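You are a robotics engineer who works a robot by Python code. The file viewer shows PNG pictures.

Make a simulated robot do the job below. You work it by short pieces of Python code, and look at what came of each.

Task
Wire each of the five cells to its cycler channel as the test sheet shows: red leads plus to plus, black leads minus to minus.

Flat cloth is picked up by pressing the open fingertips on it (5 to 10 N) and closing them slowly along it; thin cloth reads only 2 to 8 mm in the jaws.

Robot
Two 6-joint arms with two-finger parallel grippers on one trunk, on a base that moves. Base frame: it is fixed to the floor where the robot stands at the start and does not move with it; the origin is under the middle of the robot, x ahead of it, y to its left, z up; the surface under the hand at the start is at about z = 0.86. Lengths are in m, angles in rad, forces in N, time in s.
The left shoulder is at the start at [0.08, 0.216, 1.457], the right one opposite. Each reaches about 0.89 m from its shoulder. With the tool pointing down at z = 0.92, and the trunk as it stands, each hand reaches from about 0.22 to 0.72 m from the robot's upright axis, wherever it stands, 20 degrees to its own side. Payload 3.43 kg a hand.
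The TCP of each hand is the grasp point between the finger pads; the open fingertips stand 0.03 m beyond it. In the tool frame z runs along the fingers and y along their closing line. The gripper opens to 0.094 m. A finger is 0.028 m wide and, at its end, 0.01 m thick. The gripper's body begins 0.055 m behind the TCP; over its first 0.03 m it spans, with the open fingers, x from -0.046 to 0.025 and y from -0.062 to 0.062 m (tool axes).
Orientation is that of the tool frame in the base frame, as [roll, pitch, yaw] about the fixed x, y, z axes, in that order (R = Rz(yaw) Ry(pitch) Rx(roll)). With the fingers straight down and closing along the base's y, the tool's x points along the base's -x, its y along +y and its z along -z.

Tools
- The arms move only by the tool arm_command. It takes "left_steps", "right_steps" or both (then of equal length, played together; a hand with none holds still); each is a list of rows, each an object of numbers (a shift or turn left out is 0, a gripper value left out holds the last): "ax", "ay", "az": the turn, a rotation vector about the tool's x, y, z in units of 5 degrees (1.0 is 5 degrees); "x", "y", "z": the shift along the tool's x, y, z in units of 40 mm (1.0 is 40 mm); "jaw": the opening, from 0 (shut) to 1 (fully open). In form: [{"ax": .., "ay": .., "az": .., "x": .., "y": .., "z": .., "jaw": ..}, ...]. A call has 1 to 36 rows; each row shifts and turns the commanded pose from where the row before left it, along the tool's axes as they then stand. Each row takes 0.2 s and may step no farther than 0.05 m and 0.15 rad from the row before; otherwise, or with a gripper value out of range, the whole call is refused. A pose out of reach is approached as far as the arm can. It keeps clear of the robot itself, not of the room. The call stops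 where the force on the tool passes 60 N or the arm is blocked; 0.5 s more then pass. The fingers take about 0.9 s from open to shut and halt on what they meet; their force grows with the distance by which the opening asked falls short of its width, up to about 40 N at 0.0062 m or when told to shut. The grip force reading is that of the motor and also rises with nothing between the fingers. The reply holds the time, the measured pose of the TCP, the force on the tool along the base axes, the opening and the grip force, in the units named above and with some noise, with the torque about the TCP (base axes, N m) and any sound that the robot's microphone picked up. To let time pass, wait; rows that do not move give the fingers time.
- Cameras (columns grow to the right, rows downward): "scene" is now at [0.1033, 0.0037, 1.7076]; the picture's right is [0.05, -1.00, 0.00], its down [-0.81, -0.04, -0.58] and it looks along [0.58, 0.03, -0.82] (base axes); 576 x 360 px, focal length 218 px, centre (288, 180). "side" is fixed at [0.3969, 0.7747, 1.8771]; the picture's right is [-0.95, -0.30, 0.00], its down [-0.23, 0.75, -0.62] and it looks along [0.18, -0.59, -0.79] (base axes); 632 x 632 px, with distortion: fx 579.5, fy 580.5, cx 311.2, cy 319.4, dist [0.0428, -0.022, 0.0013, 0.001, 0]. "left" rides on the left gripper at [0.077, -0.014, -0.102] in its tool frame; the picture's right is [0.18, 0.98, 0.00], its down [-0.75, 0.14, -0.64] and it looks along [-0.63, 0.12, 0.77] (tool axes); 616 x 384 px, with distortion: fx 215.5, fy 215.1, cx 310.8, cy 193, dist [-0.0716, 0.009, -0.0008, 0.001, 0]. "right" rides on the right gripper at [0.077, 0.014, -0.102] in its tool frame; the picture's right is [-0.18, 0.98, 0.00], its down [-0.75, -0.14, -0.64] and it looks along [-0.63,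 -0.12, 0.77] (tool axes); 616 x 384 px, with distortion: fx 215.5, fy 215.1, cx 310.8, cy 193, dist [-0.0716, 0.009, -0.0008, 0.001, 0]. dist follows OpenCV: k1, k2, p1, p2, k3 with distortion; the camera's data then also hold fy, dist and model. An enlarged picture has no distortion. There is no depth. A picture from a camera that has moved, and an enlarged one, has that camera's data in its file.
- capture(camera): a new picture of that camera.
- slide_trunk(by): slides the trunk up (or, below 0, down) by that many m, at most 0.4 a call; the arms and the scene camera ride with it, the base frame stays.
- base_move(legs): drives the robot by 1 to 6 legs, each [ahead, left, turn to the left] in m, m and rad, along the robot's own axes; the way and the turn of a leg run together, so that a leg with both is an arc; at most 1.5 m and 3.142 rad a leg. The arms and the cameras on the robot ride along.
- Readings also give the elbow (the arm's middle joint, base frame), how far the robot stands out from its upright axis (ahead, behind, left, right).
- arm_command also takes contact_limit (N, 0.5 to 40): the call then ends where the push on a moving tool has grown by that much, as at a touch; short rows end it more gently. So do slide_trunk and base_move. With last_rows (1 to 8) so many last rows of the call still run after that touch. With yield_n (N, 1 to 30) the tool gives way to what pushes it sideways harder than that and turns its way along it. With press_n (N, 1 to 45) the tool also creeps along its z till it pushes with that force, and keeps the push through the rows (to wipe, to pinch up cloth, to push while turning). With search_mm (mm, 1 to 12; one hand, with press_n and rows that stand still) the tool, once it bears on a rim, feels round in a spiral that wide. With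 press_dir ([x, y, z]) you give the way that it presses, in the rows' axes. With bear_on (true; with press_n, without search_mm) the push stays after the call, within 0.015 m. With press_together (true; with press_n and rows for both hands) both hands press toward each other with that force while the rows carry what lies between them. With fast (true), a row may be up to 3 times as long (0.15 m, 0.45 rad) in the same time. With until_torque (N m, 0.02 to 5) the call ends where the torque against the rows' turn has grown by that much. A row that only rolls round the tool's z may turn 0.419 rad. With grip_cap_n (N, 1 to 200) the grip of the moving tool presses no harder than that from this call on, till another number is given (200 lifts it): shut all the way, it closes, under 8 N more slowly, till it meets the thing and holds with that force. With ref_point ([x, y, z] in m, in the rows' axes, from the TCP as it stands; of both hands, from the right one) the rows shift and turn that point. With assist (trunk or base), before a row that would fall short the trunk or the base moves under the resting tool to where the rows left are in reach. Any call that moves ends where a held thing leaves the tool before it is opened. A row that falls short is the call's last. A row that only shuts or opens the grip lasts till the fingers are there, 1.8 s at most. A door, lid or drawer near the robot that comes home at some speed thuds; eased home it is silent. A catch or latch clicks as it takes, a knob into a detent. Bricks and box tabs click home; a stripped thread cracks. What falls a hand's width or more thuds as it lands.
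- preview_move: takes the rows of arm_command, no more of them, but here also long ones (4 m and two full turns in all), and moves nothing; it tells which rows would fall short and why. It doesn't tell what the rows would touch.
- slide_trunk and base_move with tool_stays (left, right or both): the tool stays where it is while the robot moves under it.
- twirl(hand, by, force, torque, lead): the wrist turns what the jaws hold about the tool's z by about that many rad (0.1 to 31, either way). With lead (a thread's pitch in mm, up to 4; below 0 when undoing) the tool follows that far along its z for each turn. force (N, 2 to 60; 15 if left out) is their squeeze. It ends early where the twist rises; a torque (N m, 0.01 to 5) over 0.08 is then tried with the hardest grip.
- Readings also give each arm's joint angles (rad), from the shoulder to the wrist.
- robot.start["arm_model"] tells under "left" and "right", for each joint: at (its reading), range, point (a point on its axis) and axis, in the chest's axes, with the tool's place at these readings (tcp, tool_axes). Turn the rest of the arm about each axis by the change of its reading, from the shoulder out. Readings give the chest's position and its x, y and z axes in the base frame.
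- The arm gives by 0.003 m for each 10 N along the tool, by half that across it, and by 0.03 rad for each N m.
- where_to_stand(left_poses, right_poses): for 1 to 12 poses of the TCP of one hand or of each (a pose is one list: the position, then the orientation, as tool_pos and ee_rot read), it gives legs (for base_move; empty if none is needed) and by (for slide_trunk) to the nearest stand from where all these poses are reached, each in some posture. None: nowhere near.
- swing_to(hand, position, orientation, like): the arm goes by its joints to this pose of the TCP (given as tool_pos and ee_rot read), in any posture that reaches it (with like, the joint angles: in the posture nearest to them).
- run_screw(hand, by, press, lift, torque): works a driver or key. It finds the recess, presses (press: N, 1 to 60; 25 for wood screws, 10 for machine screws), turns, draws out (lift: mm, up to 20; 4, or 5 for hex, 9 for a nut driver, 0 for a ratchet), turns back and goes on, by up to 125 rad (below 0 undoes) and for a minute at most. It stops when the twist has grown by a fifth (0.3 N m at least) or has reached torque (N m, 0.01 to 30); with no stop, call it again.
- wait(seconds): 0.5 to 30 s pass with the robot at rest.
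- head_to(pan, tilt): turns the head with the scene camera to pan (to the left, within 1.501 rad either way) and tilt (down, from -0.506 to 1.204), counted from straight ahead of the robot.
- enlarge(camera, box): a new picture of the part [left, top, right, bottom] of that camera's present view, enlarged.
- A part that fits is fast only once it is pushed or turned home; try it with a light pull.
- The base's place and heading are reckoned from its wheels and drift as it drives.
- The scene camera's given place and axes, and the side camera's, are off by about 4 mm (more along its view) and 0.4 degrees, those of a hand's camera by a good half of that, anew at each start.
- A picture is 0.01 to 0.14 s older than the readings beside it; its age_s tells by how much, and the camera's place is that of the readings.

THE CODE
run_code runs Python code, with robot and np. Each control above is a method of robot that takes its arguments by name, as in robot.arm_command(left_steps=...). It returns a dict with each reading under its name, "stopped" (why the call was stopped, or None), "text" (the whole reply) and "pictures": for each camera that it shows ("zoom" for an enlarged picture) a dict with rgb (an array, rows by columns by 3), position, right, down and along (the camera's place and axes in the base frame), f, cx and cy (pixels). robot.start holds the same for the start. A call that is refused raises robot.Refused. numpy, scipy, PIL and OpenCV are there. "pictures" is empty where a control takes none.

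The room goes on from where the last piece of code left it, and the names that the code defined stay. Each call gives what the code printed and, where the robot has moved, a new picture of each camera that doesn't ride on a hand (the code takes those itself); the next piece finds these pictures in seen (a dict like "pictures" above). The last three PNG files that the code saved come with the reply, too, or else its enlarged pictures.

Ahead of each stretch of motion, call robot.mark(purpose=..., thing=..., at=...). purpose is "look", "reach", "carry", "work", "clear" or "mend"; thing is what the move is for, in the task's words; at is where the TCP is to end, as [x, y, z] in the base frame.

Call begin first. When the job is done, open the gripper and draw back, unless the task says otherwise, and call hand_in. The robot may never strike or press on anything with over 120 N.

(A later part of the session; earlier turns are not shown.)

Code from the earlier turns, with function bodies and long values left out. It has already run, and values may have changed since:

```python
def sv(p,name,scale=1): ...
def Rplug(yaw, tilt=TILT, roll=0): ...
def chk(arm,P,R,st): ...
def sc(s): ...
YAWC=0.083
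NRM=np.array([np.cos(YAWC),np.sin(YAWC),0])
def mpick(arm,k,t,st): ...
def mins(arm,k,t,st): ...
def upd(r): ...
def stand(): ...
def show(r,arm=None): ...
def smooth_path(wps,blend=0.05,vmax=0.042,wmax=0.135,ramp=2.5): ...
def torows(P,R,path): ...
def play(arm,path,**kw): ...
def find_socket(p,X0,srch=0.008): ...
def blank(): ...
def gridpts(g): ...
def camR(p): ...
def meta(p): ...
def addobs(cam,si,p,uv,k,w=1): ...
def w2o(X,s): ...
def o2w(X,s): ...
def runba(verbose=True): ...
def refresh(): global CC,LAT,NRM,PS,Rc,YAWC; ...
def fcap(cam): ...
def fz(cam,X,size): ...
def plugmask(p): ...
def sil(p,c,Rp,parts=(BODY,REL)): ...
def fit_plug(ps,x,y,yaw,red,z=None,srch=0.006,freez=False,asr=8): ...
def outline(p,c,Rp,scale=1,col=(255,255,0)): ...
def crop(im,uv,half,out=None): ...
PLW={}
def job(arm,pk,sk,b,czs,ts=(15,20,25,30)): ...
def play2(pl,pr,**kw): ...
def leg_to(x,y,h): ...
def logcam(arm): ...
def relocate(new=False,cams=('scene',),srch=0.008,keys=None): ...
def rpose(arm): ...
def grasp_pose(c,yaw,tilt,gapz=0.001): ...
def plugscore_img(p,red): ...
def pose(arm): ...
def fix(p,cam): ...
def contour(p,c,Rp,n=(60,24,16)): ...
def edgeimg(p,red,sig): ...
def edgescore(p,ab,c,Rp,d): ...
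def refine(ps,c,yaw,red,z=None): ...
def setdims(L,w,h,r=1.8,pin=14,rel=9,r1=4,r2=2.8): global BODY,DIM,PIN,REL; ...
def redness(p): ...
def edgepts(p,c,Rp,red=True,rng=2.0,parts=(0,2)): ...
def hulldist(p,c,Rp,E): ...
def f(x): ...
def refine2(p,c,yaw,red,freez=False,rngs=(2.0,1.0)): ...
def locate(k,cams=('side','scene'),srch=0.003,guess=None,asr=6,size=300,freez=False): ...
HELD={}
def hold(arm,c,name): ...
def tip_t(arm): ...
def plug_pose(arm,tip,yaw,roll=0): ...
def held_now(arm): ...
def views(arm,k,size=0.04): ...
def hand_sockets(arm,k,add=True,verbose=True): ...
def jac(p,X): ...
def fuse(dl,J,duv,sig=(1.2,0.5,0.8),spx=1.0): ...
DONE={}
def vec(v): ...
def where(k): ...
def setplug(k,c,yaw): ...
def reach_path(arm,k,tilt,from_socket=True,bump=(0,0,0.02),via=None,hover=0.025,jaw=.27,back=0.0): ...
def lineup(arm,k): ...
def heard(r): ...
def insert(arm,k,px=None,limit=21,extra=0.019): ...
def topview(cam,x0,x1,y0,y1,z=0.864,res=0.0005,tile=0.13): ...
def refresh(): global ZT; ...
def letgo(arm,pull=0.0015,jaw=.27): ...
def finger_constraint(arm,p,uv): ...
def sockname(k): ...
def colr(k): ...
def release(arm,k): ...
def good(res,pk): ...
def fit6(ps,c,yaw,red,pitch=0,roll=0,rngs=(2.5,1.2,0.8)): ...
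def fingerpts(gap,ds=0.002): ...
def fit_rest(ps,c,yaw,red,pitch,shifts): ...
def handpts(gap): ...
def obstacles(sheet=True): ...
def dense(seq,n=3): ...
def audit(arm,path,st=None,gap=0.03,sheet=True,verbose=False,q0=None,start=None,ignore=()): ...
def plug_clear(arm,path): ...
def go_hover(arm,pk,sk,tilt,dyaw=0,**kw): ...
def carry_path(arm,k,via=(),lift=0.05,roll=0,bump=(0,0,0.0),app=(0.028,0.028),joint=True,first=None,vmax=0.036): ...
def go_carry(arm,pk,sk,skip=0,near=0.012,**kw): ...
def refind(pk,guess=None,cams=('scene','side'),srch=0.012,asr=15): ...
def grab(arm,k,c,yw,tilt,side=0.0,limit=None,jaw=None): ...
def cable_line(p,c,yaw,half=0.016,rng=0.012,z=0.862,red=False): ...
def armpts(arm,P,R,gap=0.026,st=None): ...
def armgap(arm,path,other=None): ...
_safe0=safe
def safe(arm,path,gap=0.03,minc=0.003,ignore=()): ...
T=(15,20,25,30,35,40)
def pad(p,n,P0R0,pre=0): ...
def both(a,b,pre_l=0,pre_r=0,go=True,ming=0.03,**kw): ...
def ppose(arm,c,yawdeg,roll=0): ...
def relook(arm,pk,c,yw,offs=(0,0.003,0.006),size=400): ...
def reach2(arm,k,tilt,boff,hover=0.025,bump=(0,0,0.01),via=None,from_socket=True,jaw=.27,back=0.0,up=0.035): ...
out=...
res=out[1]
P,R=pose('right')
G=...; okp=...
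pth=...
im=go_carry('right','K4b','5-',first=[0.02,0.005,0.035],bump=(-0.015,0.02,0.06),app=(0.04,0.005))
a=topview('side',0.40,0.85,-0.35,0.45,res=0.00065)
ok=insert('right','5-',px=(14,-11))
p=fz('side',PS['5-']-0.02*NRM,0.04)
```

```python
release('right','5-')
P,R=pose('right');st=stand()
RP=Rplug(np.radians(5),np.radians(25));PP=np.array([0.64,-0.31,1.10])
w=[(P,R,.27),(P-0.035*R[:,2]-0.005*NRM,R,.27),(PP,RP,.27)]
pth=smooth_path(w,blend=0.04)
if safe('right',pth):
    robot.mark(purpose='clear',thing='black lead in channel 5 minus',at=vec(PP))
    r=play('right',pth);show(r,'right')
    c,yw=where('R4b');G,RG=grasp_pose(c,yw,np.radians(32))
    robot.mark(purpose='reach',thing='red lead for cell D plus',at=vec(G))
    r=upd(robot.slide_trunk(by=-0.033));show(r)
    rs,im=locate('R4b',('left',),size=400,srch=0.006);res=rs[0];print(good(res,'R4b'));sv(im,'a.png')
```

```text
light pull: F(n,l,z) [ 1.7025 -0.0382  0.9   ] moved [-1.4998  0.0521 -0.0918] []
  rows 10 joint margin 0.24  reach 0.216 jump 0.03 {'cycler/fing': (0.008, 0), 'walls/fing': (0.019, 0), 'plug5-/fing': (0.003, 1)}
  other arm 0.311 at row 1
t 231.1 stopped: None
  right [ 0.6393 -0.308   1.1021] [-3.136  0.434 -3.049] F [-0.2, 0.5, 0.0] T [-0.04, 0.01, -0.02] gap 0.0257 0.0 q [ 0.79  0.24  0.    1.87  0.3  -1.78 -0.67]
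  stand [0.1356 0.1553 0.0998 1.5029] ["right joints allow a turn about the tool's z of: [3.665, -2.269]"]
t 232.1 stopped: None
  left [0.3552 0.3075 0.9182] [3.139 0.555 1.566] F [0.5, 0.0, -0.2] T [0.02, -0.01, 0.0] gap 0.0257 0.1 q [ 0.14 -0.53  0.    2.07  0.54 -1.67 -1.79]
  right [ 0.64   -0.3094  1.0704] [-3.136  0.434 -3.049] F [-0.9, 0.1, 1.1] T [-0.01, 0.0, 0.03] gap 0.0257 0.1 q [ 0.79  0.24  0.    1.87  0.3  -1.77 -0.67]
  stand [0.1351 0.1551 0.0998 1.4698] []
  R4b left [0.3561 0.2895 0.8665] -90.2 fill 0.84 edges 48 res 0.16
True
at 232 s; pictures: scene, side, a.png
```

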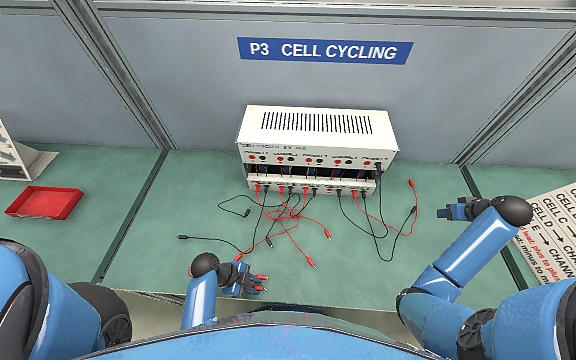

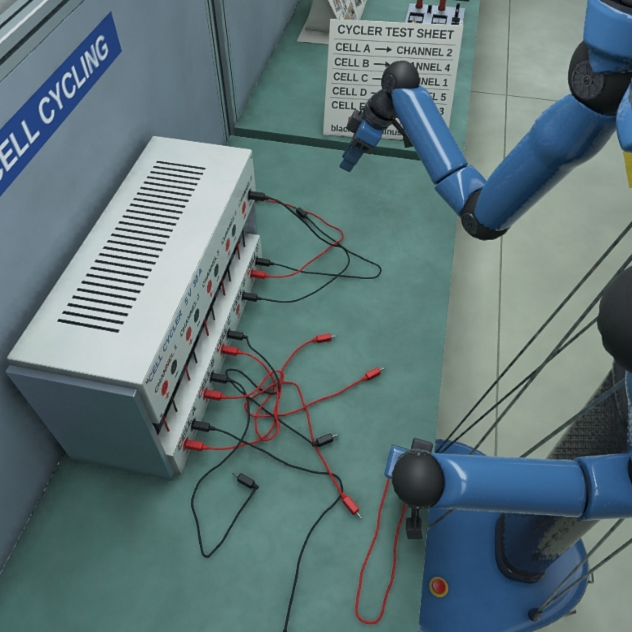

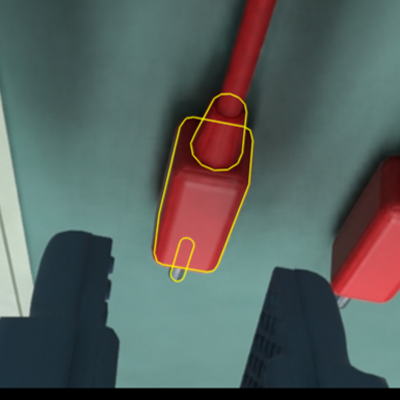

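```python
ok=grab('left','R4b',res[0],res[1],32)
if ok:
  for via in ([ppose('left',(0.425,0.10,1.0),-70),ppose('left',(0.52,-0.01,1.06),-40),ppose('left',(0.645,0.03,1.02),-8)],):
    pth,Ppre=carry_path('left','D+',via=via,first=[0.002,-0.012,0.03],joint=False,vmax=0.04,app=(0.028,0.035))
    print(np.round(plug_clear('left',pth)*1e3).astype(int));print(safe('left',pth,0.013))
    print(np.array([np.r_[p[0]+p[1]@HELD['left']['c'],sc(chk('left',p[0],p[1],stand()))] for p in pth]))
blank()
```

```text
grab: None gap 0.0131 40.2 F [-0.2, 0.5, 0.8] err [-1.0633 -1.3448 -0.5561]
held {'c': array([0.0007, 0.    , 0.0316]), 'a': array([-0.8497,  0.    ,  0.5273]), 'tilt': np.float64(0.5554217369311258), 'name': 'R4b'}
[365 363 355 345 337 328 322 310 296 272 237 208 184 166 136 107  79  51  28  15   8]
  rows 21 joint margin 0.32  reach 0.028 jump 0.08 {'plugD-/fing': (0.017, 20), 'table': (0.003, 0)}
  other arm 0.093 at row 10
True
[[ 0.3555  0.2866  0.8738  0.3973]
 [ 0.3582  0.2751  0.894   0.3822]
 [ 0.3697  0.2443  0.9158  0.4182]
 [ 0.3821  0.2118  0.9347  0.3733]
 [ 0.3945  0.1794  0.9536  0.3419]
 [ 0.4069  0.147   0.9725  0.3253]
 [ 0.4197  0.1148  0.9913  0.3248]
 [ 0.4385  0.0846  1.0083  0.3478]
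 [ 0.4624  0.0566  1.0234  0.3953]
 [ 0.4862  0.0291  1.0385  0.4505]
 [ 0.5105  0.003   1.0526  0.4199]
 [ 0.5379 -0.0035  1.0537  0.4244]
 [ 0.5675  0.0048  1.045   0.4515]
 [ 0.5972  0.0143  1.0355  0.4789]
 [ 0.6264  0.0239  1.0256  0.506 ]
 [ 0.6545  0.0337  1.0083  0.5575]
 [ 0.6811  0.0435  0.9805  0.6485]
 [ 0.7069  0.0531  0.9521  0.6687]
 [ 0.7304  0.0596  0.9212  0.4155]
 [ 0.7434  0.0608  0.9016  0.2645]
 [ 0.7507  0.0614  0.8997  0.2201]]
at 234 s; pictures: scene, side, a.png
```

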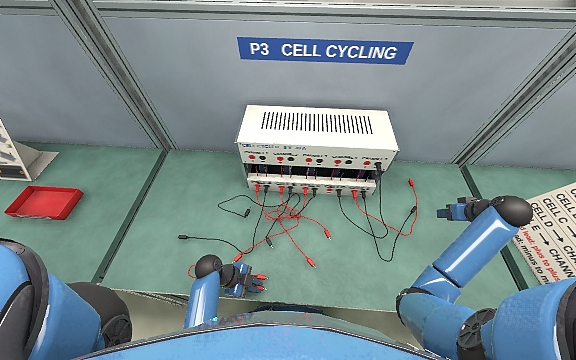

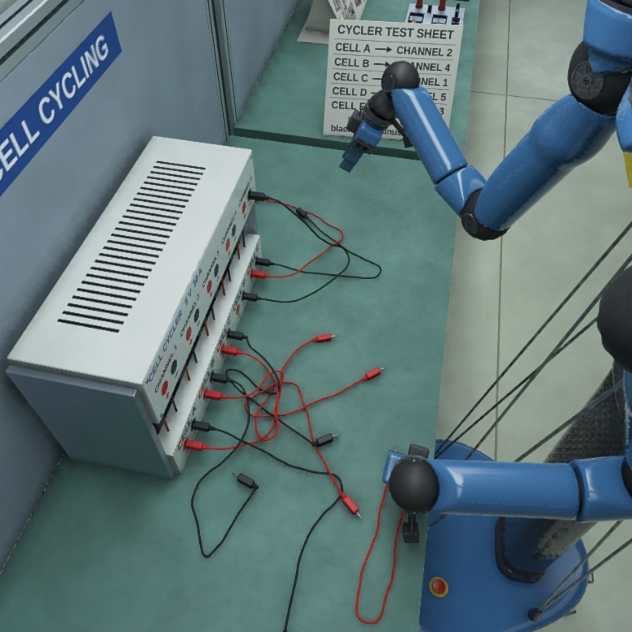

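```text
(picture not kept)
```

```python
im=go_carry('left','R4b','D+',via=via,first=[0.002,-0.012,0.03],joint=False,vmax=0.04,app=(0.028,0.035))
if im is not None: sv(im,'a.png')
a=topview('side',0.33,0.82,-0.05,0.62,res=0.0006);sv(a,'b.png')
```

```text
plug clearance (mm) [365 363 355 345 337 328 322 310 296 272 237 208 184 166 136 107  79  51  28  15   8]
  rows 21 joint margin 0.32  reach 0.028 jump 0.08 {'plugD-/fing': (0.017, 20), 'table': (0.003, 0)}
  other arm 0.093 at row 10
t 236.7 stopped: None
  left [0.4972 0.0192 1.0796] [-3.137  0.554  2.378] F [0.2, 0.0, 1.1] T [0.01, 0.0, 0.02] gap 0.0129 40.4 q [-1.    0.11  0.    2.04 -0.06 -1.59  0.11]
  stand [0.1355 0.1549 0.0998 1.4695] ["left hand out of reach, approached as far as the arm can: row 11 (row 11: the arm would meet the robot's body; short by 0.005 m and 0.017 rad)", "left joints allow a turn about the tool's z of: [2.967, -2.793]"]
  hand sees [('C+', 54, np.float64(12.16)), ('C-', 55, np.float64(12.17)), ('D+', 72, np.float64(12.12)), ('D-', 52, np.float64(12.12)), ('E+', 49, np.float64(12.15)), ('E-', 48, np.float64(12.07))] shift n,l,z [-1.9603 -0.0737  0.4987]
  socket - tip (n,l,z) [ 261.5789   55.6935 -152.293 ] axis [-42.9344  -0.0925]
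  side: disc edges 0 px/mm [[-11.1, -3.4, -1.2], [-1.9, 8.8, -7.3]]
at 237 s; pictures: scene, side, a.png, b.png
```

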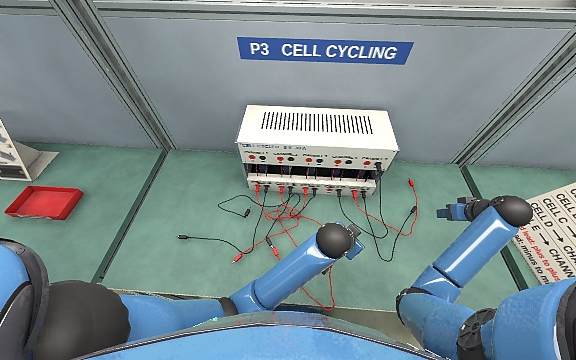

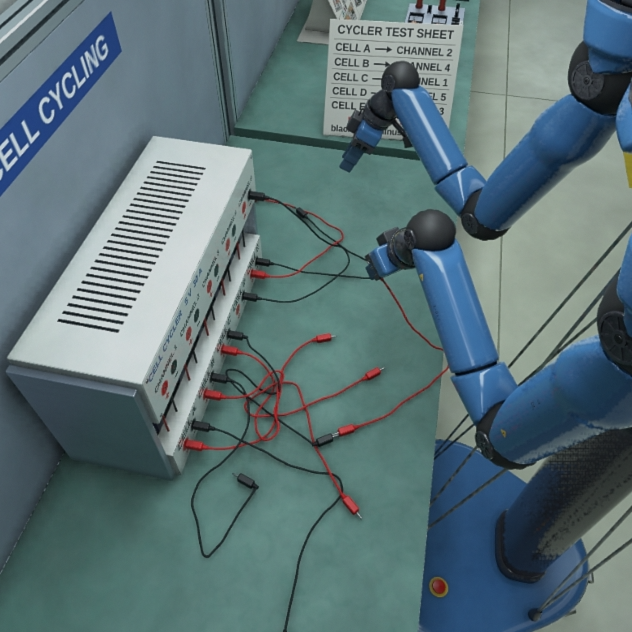

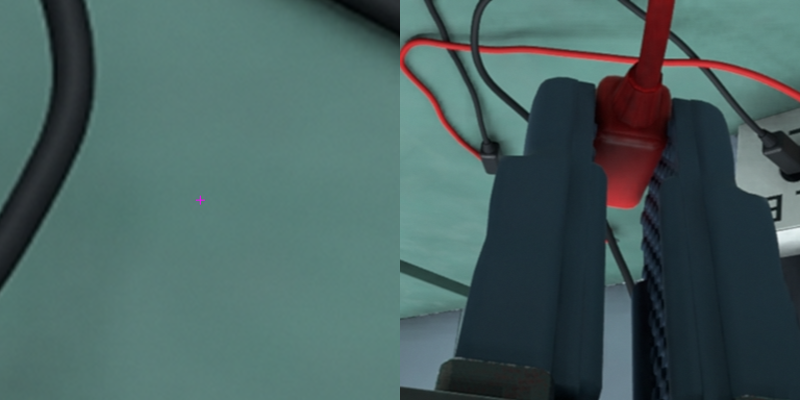

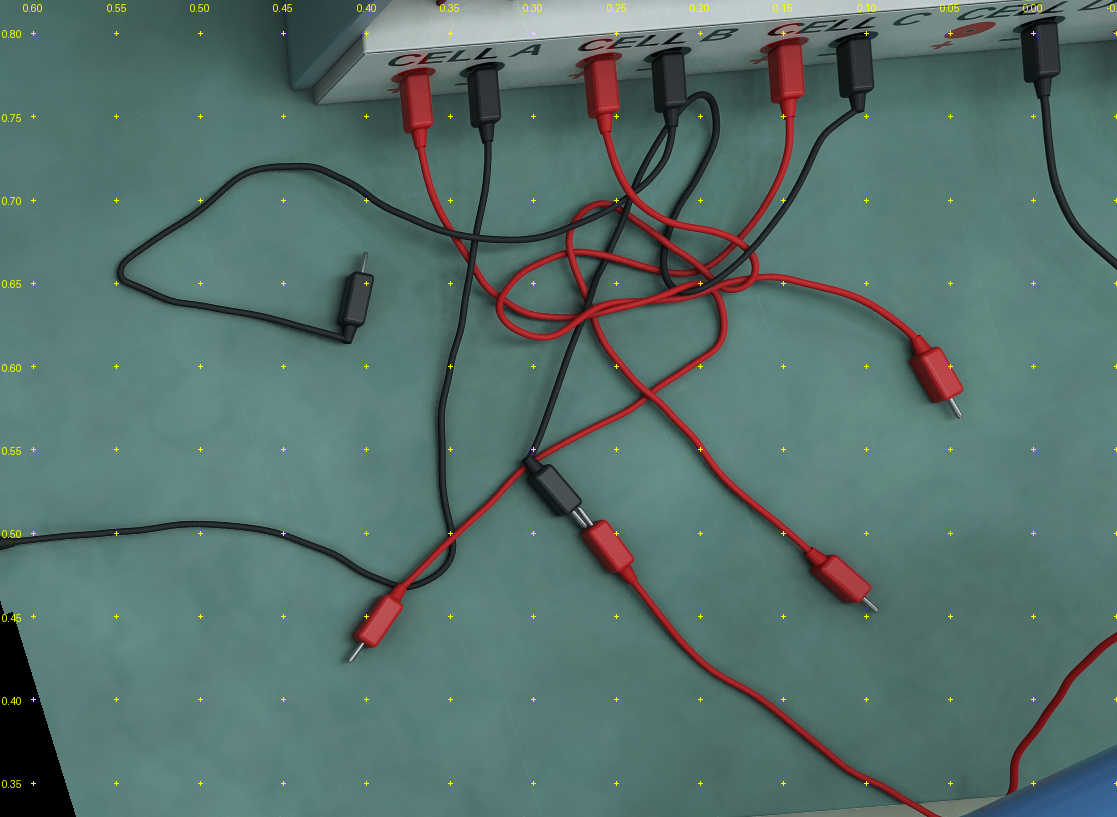

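```python
def play(arm,path,**kw):
    r=None
    for i in range(0,len(path),36):
        P,R=pose(arm) if i==0 else path[i-1][:2]
        r=upd(robot.arm_command(**{arm+'_steps':torows(P,R,path[i:i+36])},**kw))
        if 'out of reach' in r['text'] and not r['stopped']: r['stopped']='fell short';print('  FELL SHORT',[l for l in r['text'].split('\n') if 'out of reach' in l])
        if r['stopped']: break
    return r
P,R=pose('left');Ppre,Rpre=plug_pose('left',PS['D+']-0.008*NRM,YAWC)
w=[(P,R),ppose('left',(0.57,0.02,1.045),-25),ppose('left',(0.65,0.04,1.0),-5),(Ppre-0.028*NRM+[0,0,0.03],Rpre),(Ppre-0.008*NRM,Rpre),(Ppre,Rpre)]
pth=smooth_path(w,vmax=0.028,blend=0.03)
print(np.round(plug_clear('left',pth)*1e3).astype(int))
if safe('left',pth,0.013):
    robot.mark(purpose='carry',thing='red lead to cell D plus',at=vec(Ppre))
    r=play('left',pth);show(r,'left')
    if not r['stopped']: sv(lineup('left','D+'),'a.png')
a=topview('side',0.33,0.82,-0.15,0.52,res=0.0006);sv(a,'b.png')
```

```text
[236 223 203 187 165 141 118  97  76  54  34  24  13   8]
  rows 14 joint margin 0.42  reach 0.028 jump 0.06 {'plugD-/fing': (0.017, 13)}
  other arm 0.099 at row 0
t 240.1 stopped: None
  left [0.7355 0.0612 0.9257] [-3.14   0.56  -3.066] F [0.3, 0.2, -0.4] T [-0.02, -0.01, 0.0] gap 0.0129 40.0 q [-0.74  0.6   0.    0.79 -0.43 -1.    0.88]
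  stand [0.1346 0.1534 0.0998 1.4696] ["left joints allow a turn about the tool's z of: [3.84, -2.094]"]
  hand sees [('C+', 46, np.float64(12.11)), ('C-', 47, np.float64(12.12)), ('D-', 51, np.float64(12.15)), ('E+', 46, np.float64(12.12)), ('E-', 44, np.float64(12.04))] shift n,l,z [-0.9058  0.082   0.3161]
  socket - tip (n,l,z) [ 6.4374 -0.3083  1.3341] axis [-0.3587  0.2678]
  side: disc edges 72 px/mm [[-11.1, -3.4, -1.2], [-1.9, 8.8, -7.3]]
at 240 s; pictures: scene, side, a.png, b.png
```

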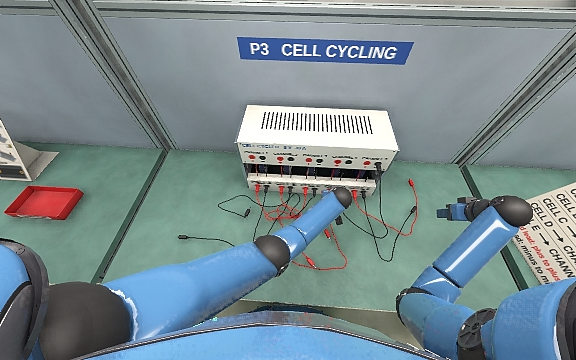

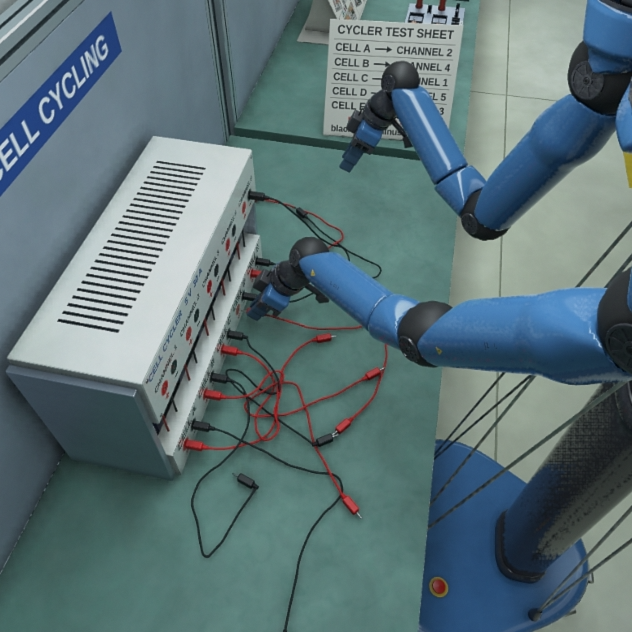

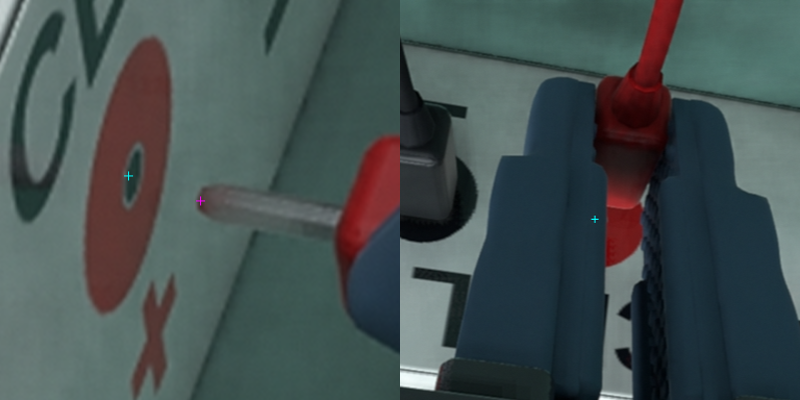

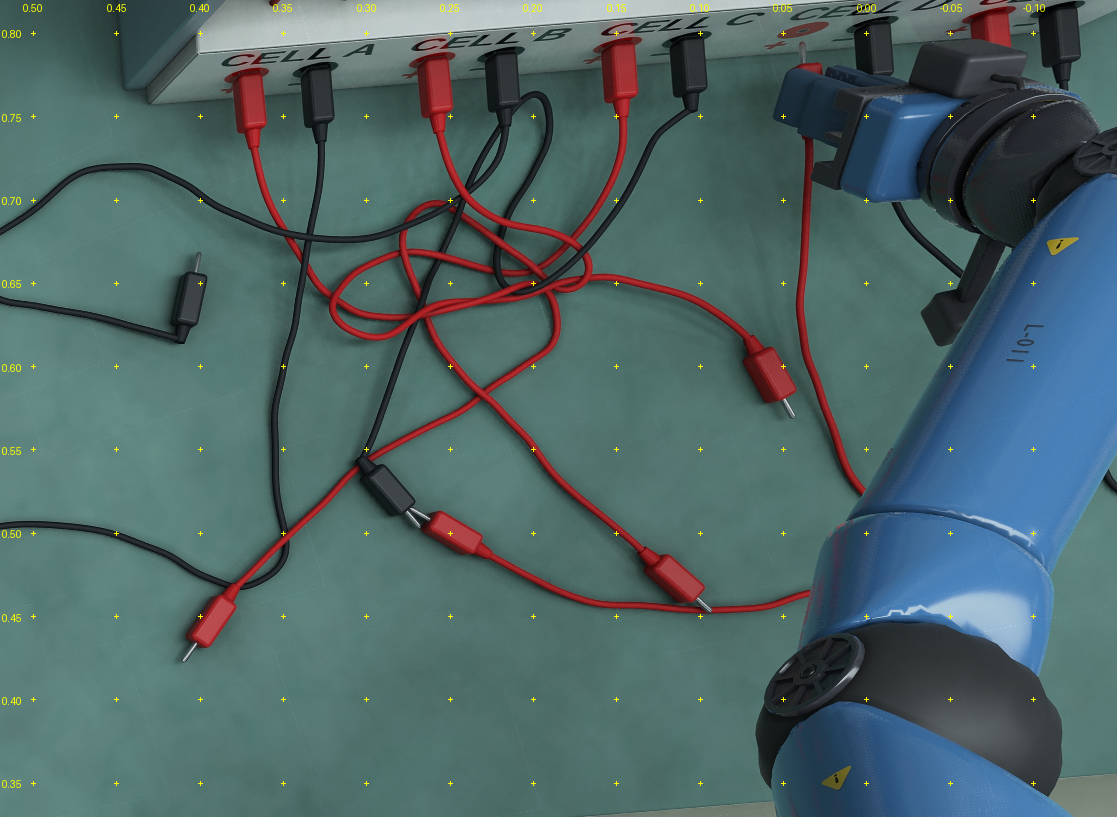

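```python
ok=insert('left','D+',px=(-2,-1))
if ok: DONE['D+']='R4b'
o,im=refind('R4a',(0.50,0.245,62),('side',));sv(im,'a.png')
a=topview('side',0.38,0.68,-0.05,0.42,res=0.0004);sv(a,'b.png')
```

```text
insert D+ aim [ 6.2635 -0.2909  1.2744] moved [21.6761 -0.8945  1.4198] depth 15.4 F [-6.6374  1.0419  0.9   ] ['heard: snap'] stopped in row 13 (l of 14
  R4a side [0.5001 0.2501 0.8665] 59.1 fill 0.88 edges 40 res 0.27
at 243 s; pictures: scene, side, a.png, b.png
```

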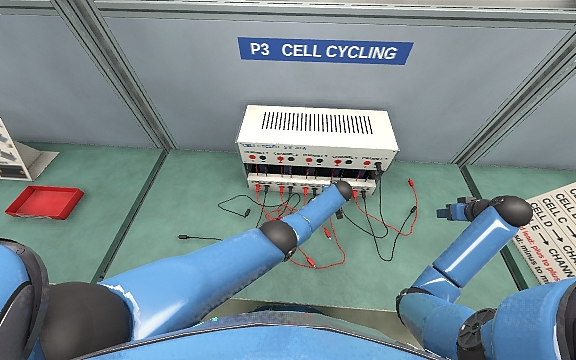

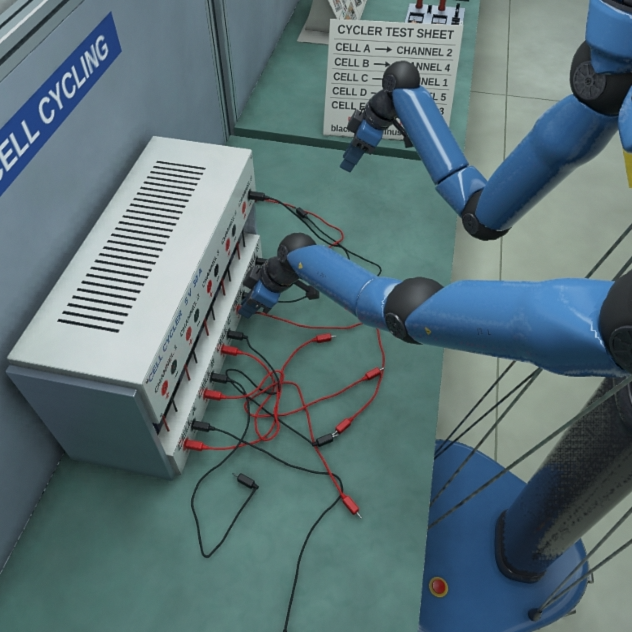

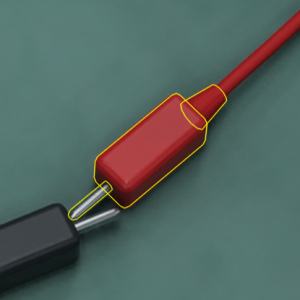

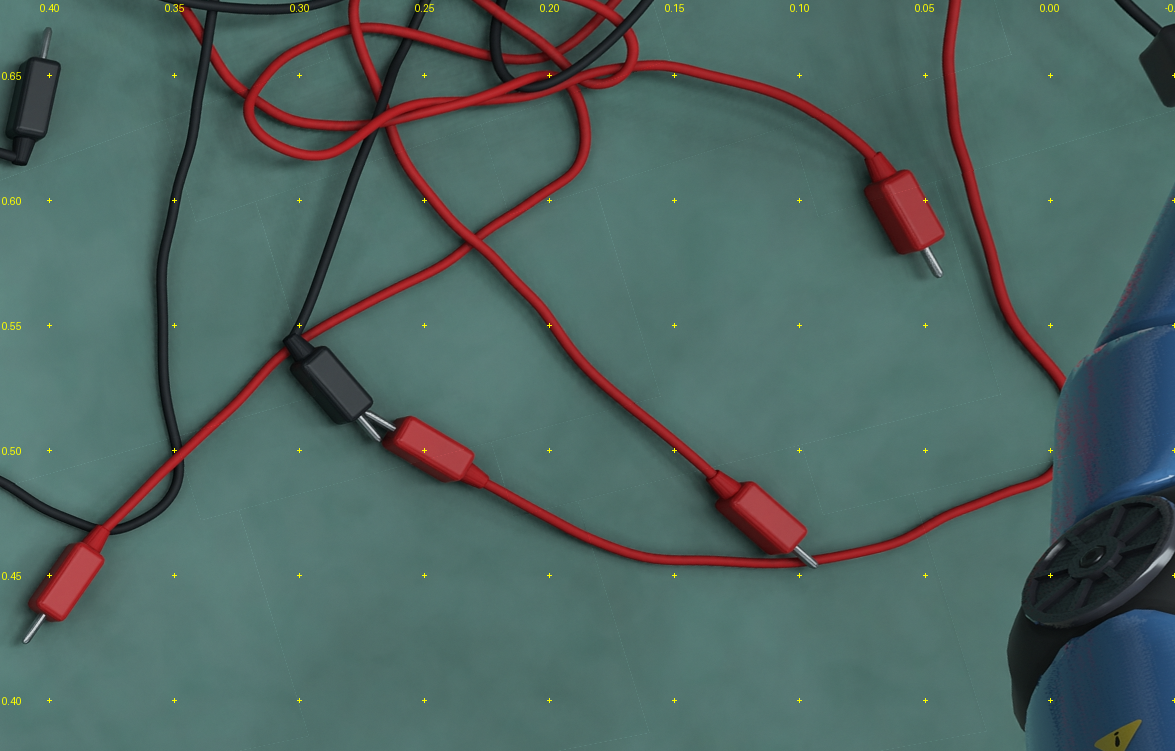

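```python
release('left','D+')
PL={k:(where(k)[0][0],where(k)[0][1],np.degrees(where(k)[1])) for k in PLW};st=stand()
print('right R4a',[round(float(mpick('right','R4a',t,st)),2) for t in T],'5+',[round(float(mins('right','5+',t,st)),2) for t in T])
pl,GL=reach_path('left','K2b',30,bump=(-0.03,0,0.02),hover=0.03)
pr,GR=reach_path('right','R4a',30,from_socket=False,bump=(0.0,0,0.03))
print(len(pl),len(pr),_safe0('left',pl));audit('right',pr,start=pose('right'))
print(np.array([np.r_[p[0]+0.03*p[1][:,2]] for p in pr]));print(np.array([np.r_[p[0]+0.03*p[1][:,2]] for p in pl]))
both(pl,pr,pre_r=2,go=False)
blank()
```

```text
light pull: F(n,l,z) [ 3.8848  0.8878 -1.6   ] moved [-0.2132 -0.3027  0.173 ] []
right R4a [0.49, 0.6, 0.7, 0.68, 0.68, 0.68] 5+ [0.03, 0.11, 0.19, 0.29, 0.39, 0.5]
  rows 13 joint margin 0.64  reach 0.018 jump 0.07 {'cycler/fing': (0.009, 0), 'walls/fing': (0.02, 0), 'plugB-/fing': (0.02, 5), 'plugB+/fing': (0.022, 6), 'plugC+/fing': (0.019, 4), 'plugC-/fing': (0.019, 2), 'plugD-/fing': (0.009, 0), 'plugD+/fing': (0.005, 1)}
13 18 True
  rows 18 joint margin 0.24  reach 0.212 jump 0.04 {}
[[ 0.6568 -0.2999  1.0418]
 [ 0.6654 -0.2759  1.0397]
 [ 0.6797 -0.2359  1.0363]
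 [ 0.6915 -0.1952  1.0324]
 [ 0.6965 -0.1532  1.0272]
 [ 0.6999 -0.111   1.0218]
 [ 0.6983 -0.0689  1.0153]
 [ 0.6914 -0.0274  1.0078]
 [ 0.6829  0.0137  1.    ]
 [ 0.6679  0.0526  0.9908]
 [ 0.6506  0.0905  0.9811]
 [ 0.6295  0.1261  0.9705]
 [ 0.6039  0.1584  0.9587]
 [ 0.5768  0.1892  0.9464]
 [ 0.5454  0.2149  0.9328]
 [ 0.5129  0.2389  0.9183]
 [ 0.4994  0.2489  0.9014]
 [ 0.4994  0.2489  0.893 ]]
[[0.7644 0.0615 0.9083]
 [0.7522 0.0662 0.9263]
 [0.7433 0.1034 0.9283]
 [0.7363 0.1416 0.9256]
 [0.7275 0.1792 0.9231]
 [0.7172 0.2164 0.9209]
 [0.7055 0.253  0.919 ]
 [0.6924 0.2891 0.9175]
 [0.6779 0.3245 0.9166]
 [0.6622 0.3591 0.9164]
 [0.6454 0.3931 0.9172]
 [0.638  0.4073 0.9058]
 [0.638  0.4073 0.898 ]]
  both: rows 20 gap 0.122 every row is in reach
at 245 s; pictures: scene, side, a.png
```

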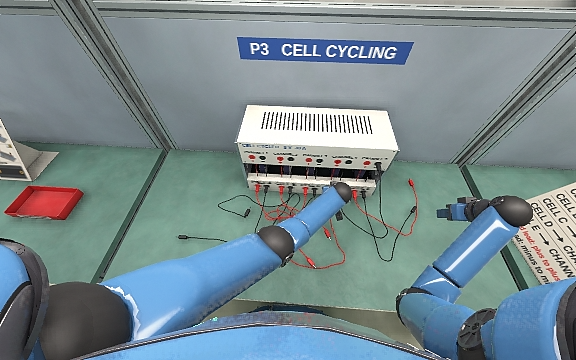

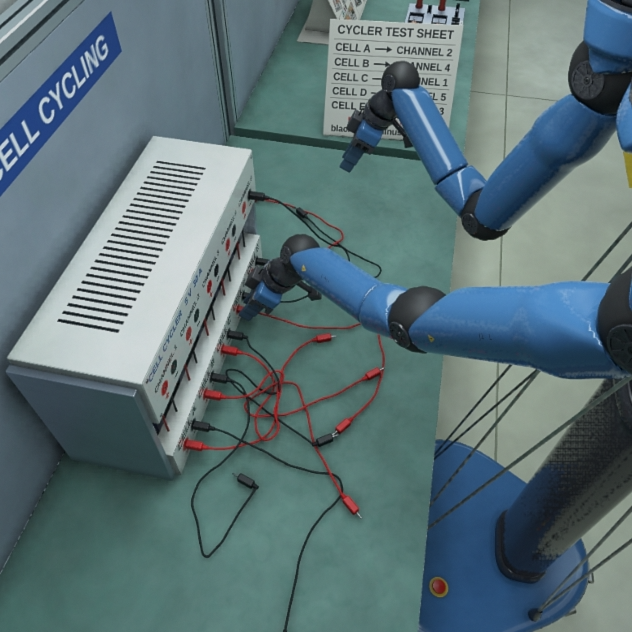

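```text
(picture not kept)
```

```python
pl,GL=reach_path('left','K2b',30,bump=(-0.03,0,0.035),hover=0.03)
pr,GR=reach_path('right','R4a',30,from_socket=False,bump=(-0.115,0,0.02))
print(_safe0('left',pl));audit('right',pr,start=pose('right'))
print(np.array([np.r_[p[0]+0.03*p[1][:,2]] for p in pr])[::2])
robot.mark(purpose='reach',thing='red lead for channel 5 plus',at=vec(GR))
r=both(pl,pr,pre_r=2)
if r:
    show(r)
    rs,im=locate('R4a',('right',),size=400,srch=0.006);res=rs[0];print(good(res,'R4a'));sv(im,'a.png')
```

```text
rows 13 joint margin 0.64  reach 0.018 jump 0.07 {'cycler/fing': (0.009, 0), 'walls/fing': (0.02, 0), 'plugC-/fing': (0.022, 2), 'plugD-/fing': (0.009, 0), 'plugD+/fing': (0.005, 1)}
True
  rows 17 joint margin 0.23  reach 0.212 jump 0.05 {}
[[ 0.652  -0.2998  1.0414]
 [ 0.6369 -0.2351  1.0325]
 [ 0.6168 -0.1545  1.0205]
 [ 0.5955 -0.0744  1.0073]
 [ 0.5724  0.0048  0.992 ]
 [ 0.5477  0.0832  0.9738]
 [ 0.523   0.1606  0.951 ]
 [ 0.5025  0.2357  0.9185]
 [ 0.4994  0.2489  0.893 ]]
  both: rows 19 gap 0.124 every row is in reach
t 250.0 stopped: None
  left [0.624  0.4108 0.9243] [3.139 0.524 2.917] F [-0.2, 0.8, -0.2] T [0.01, -0.01, 0.0] gap 0.0257 0.0 q [ 0.07 -0.06  0.    1.73  0.21 -1.19 -0.42]
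  right [0.491  0.2348 0.9202] [ 3.14   0.526 -2.116] F [0.5, 0.0, -1.0] T [-0.01, -0.04, 0.01] gap 0.0257 0.0 q [-0.68 -0.2   0.    1.85  0.14 -1.14 -0.27]
  stand [0.1345 0.1535 0.0998 1.4708] ["left joints allow a turn about the tool's z of: [2.443, -3.316]", "right joints allow a turn about the tool's z of: [3.142, -2.618]"]
  R4a right [0.4998 0.2498 0.8665] 59.1 fill 0.89 edges 46 res 0.13
True
at 250 s; pictures: scene, side, a.png
```

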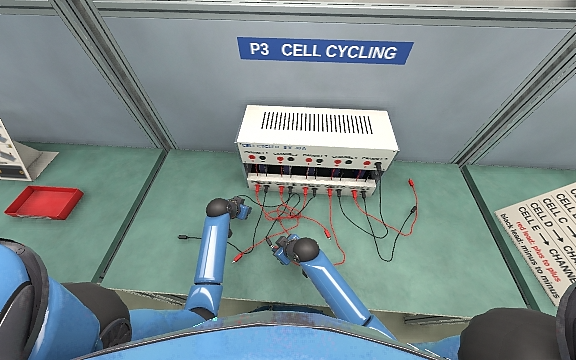

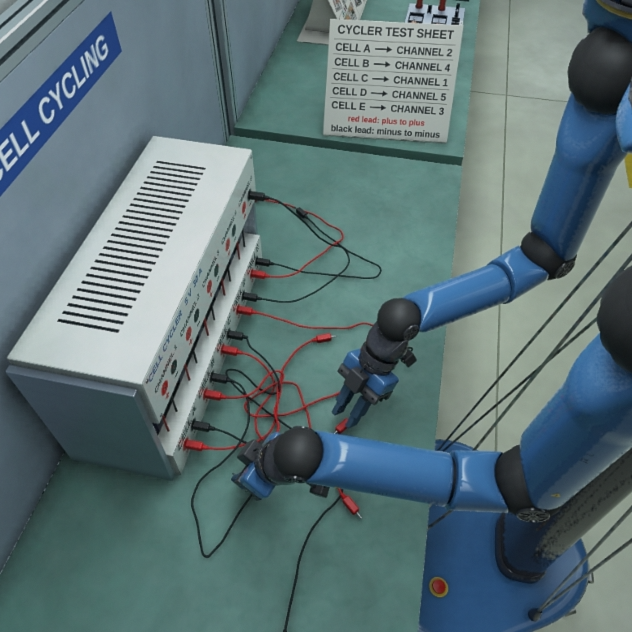

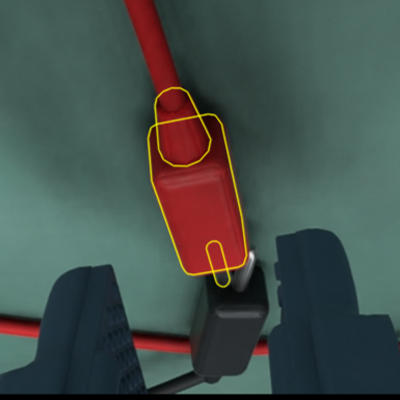

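```python
ok=grab('right','R4a',res[0],res[1],30)
if ok:
    via=[ppose('right',(0.45,0.15,0.93),50),ppose('right',(0.475,0.035,1.0),35),ppose('right',(0.60,-0.01,1.07),15)]
    kw=dict(via=via,first=[-0.01,-0.015,0.022],joint=False,vmax=0.032,app=(0.04,0.005))
    pth,Ppre=carry_path('right','5+',**kw)
    print(np.round(plug_clear('right',pth)*1e3).astype(int));print(safe('right',pth,0.013))
    print(np.array([np.r_[p[0]+p[1]@HELD['right']['c'],chk('right',p[0],p[1],stand())[0][[0,1,3,5]]] for p in pth]))
blank()
```

```text
grab: None gap 0.0128 39.7 F [0.2, -0.2, 0.4] err [ 0.7729  0.8082 -0.3181]
held {'c': array([0.0003, 0.    , 0.0316]), 'a': array([-0.8683,  0.    ,  0.4961]), 'tilt': np.float64(0.5190523205586801), 'name': 'R4a'}
[216 219 227 240 253 264 265 264 264 256 240 225 194 163 132 102  72  45  27  14   8]
  rows 21 joint margin 0.11  reach 0.194 jump 0.05 {'plug5-/fing': (0.016, 20), 'table': (0.003, 0)}
  other arm 0.133 at row 0
True
[[ 0.4979  0.2464  0.8713 -0.6779 -0.1961  1.7837 -1.0862]
 [ 0.4912  0.2357  0.8846 -0.6673 -0.2327  1.8575 -1.1245]
 [ 0.4792  0.2118  0.8997 -0.6503 -0.3075  1.9653 -1.1538]
 [ 0.4672  0.1863  0.9122 -0.6272 -0.3851  2.0607 -1.1685]
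 [ 0.4564  0.1604  0.9252 -0.5922 -0.4609  2.1497 -1.1803]
 [ 0.4542  0.1334  0.9403 -0.5177 -0.5188  2.2299 -1.2044]
 [ 0.4595  0.1069  0.9563 -0.4074 -0.5519  2.2973 -1.2447]
 [ 0.4652  0.0805  0.9723 -0.2822 -0.5742  2.3586 -1.2931]
 [ 0.4713  0.0542  0.9885 -0.1468 -0.5839  2.4141 -1.3515]
 [ 0.4869  0.033   1.0054 -0.0394 -0.5472  2.4503 -1.4301]
 [ 0.512   0.0218  1.0206 -0.0022 -0.4662  2.4561 -1.5079]
 [ 0.5382  0.0124  1.0353  0.0183 -0.3765  2.4493 -1.5806]
 [ 0.5643  0.003   1.0499  0.0338 -0.2843  2.4335 -1.6483]
 [ 0.5907 -0.0065  1.0639  0.0459 -0.1912  2.4065 -1.7072]
 [ 0.6185 -0.016   1.0743  0.0635 -0.0999  2.3586 -1.7472]
 [ 0.6472 -0.0255  1.0815  0.0818 -0.0137  2.2942 -1.7672]
 [ 0.6759 -0.0349  1.0885  0.097   0.0693  2.223  -1.7772]
 [ 0.7048 -0.044   1.0951  0.1084  0.1496  2.1447 -1.7776]
 [ 0.7351 -0.048   1.0967  0.1116  0.2239  2.0473 -1.7537]
 [ 0.7533 -0.0465  1.0942  0.1074  0.2633  1.9807 -1.7264]
 [ 0.7594 -0.046   1.0941  0.106   0.2777  1.9589 -1.719 ]]
at 252 s; pictures: scene, side, a.png
```

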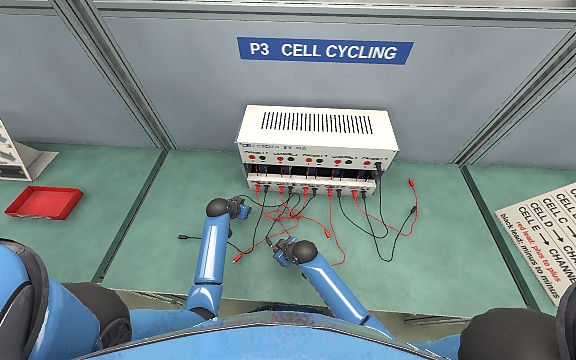

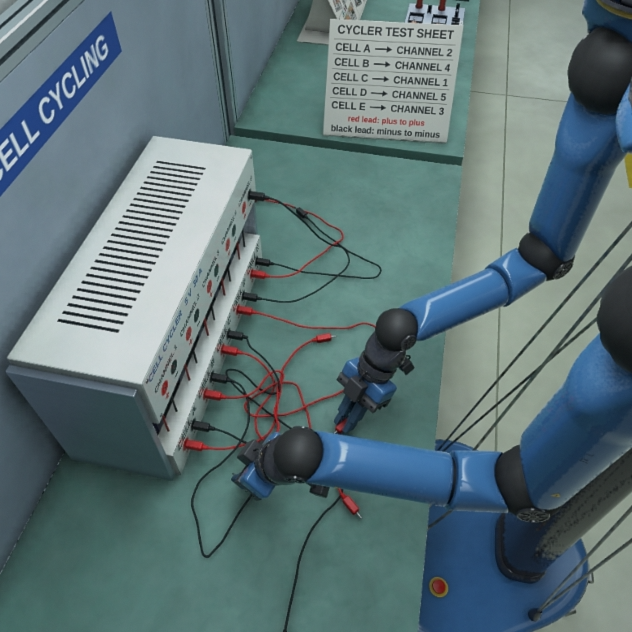

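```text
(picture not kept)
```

```python
kw['via']=[ppose('right',(0.455,0.15,0.93),50),ppose('right',(0.495,0.035,1.0),35),ppose('right',(0.61,-0.01,1.07),15)]
im=go_carry('right','R4a','5+',**kw)
if im is not None: sv(im,'a.png')
a=topview('side',0.38,0.82,-0.25,0.42,res=0.0006);sv(a,'b.png')
```

```text
plug clearance (mm) [216 219 227 239 251 259 254 250 247 236 221 201 169 137 106  75  47  27  14   8]
  rows 20 joint margin 0.14  reach 0.194 jump 0.04 {'plug5-/fing': (0.016, 19), 'table': (0.003, 0)}
  other arm 0.133 at row 0
t 256.3 stopped: None
  right [ 0.743  -0.0494  1.1214] [ 3.137  0.519 -3.068] F [0.6, -0.3, 0.2] T [0.01, -0.04, 0.0] gap 0.0126 39.6 q [ 0.11  0.27  0.    1.97  0.05 -1.73 -0.07]
  stand [0.1345 0.1536 0.0998 1.4708] ["right joints allow a turn about the tool's z of: [2.967, -2.793]"]
  hand sees [('4+', 72, np.float64(12.03)), ('4-', 72, np.float64(11.99))] shift n,l,z [ 0.0775 -1.8275  0.2805]
  socket - tip (n,l,z) [9.1472 0.6424 0.4238] axis [-0.3043 -0.0116]
  side: disc edges 72 px/mm [[-11.8, -3.5, -1.1], [-1.8, 8.0, -9.4]]
at 258 s; pictures: scene, side, a.png, b.png
```

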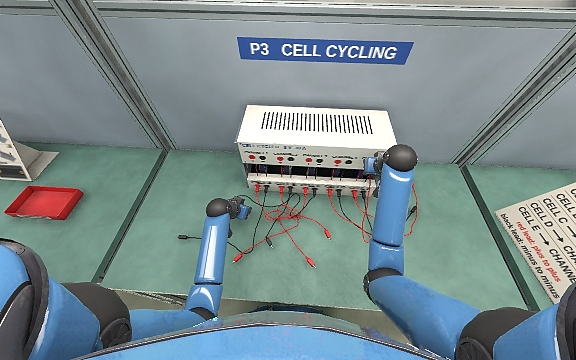

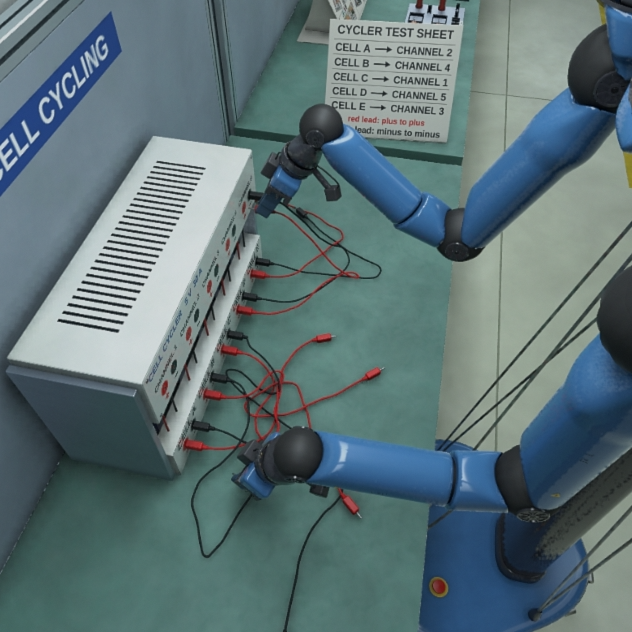

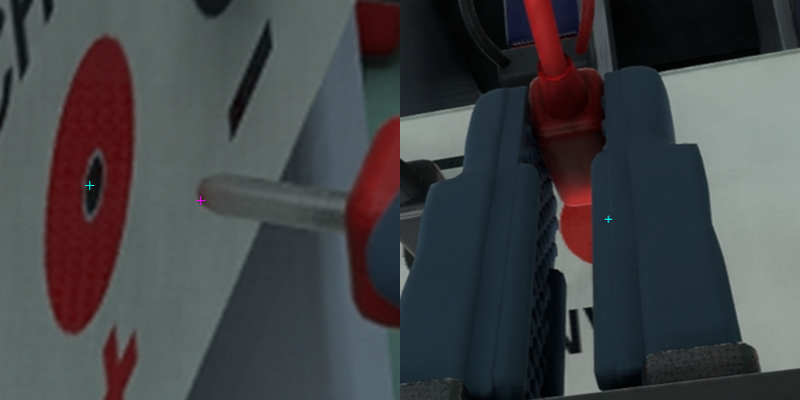

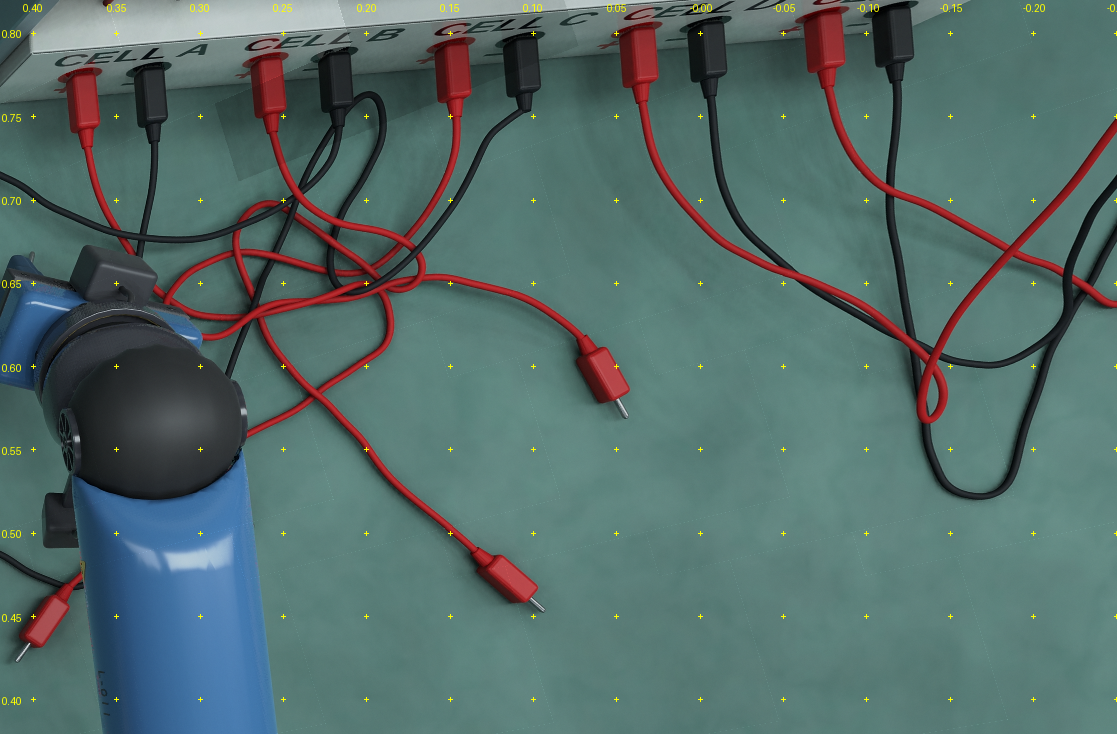

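```python
ok=insert('right','5+',px=(-1,-9))
if ok: DONE['5+']='R4a'
rs,im=locate('K2b',('left',),size=400,srch=0.006);res=rs[0];print(good(res,'K2b'))
out,im2=relook('left','K2b',res[0],res[1],(0.003,));sv(np.hstack([im,im2]),'a.png')
```

```text
insert 5+ aim [ 9.0505  0.8751 -0.2408] moved [23.681   1.4938  0.4269] depth 14.6 F [-8.3758 -1.8265  1.9   ] ['heard: snap'] stopped in row 13 (r of 14
  K2b left [0.6387 0.4085 0.8665] -11.5 fill 1.00 edges 47 res 0.11
True
   0.003 [0.6388 0.4086 0.8665] -11.7 45 0.12
at 261 s; pictures: scene, side, a.png
```

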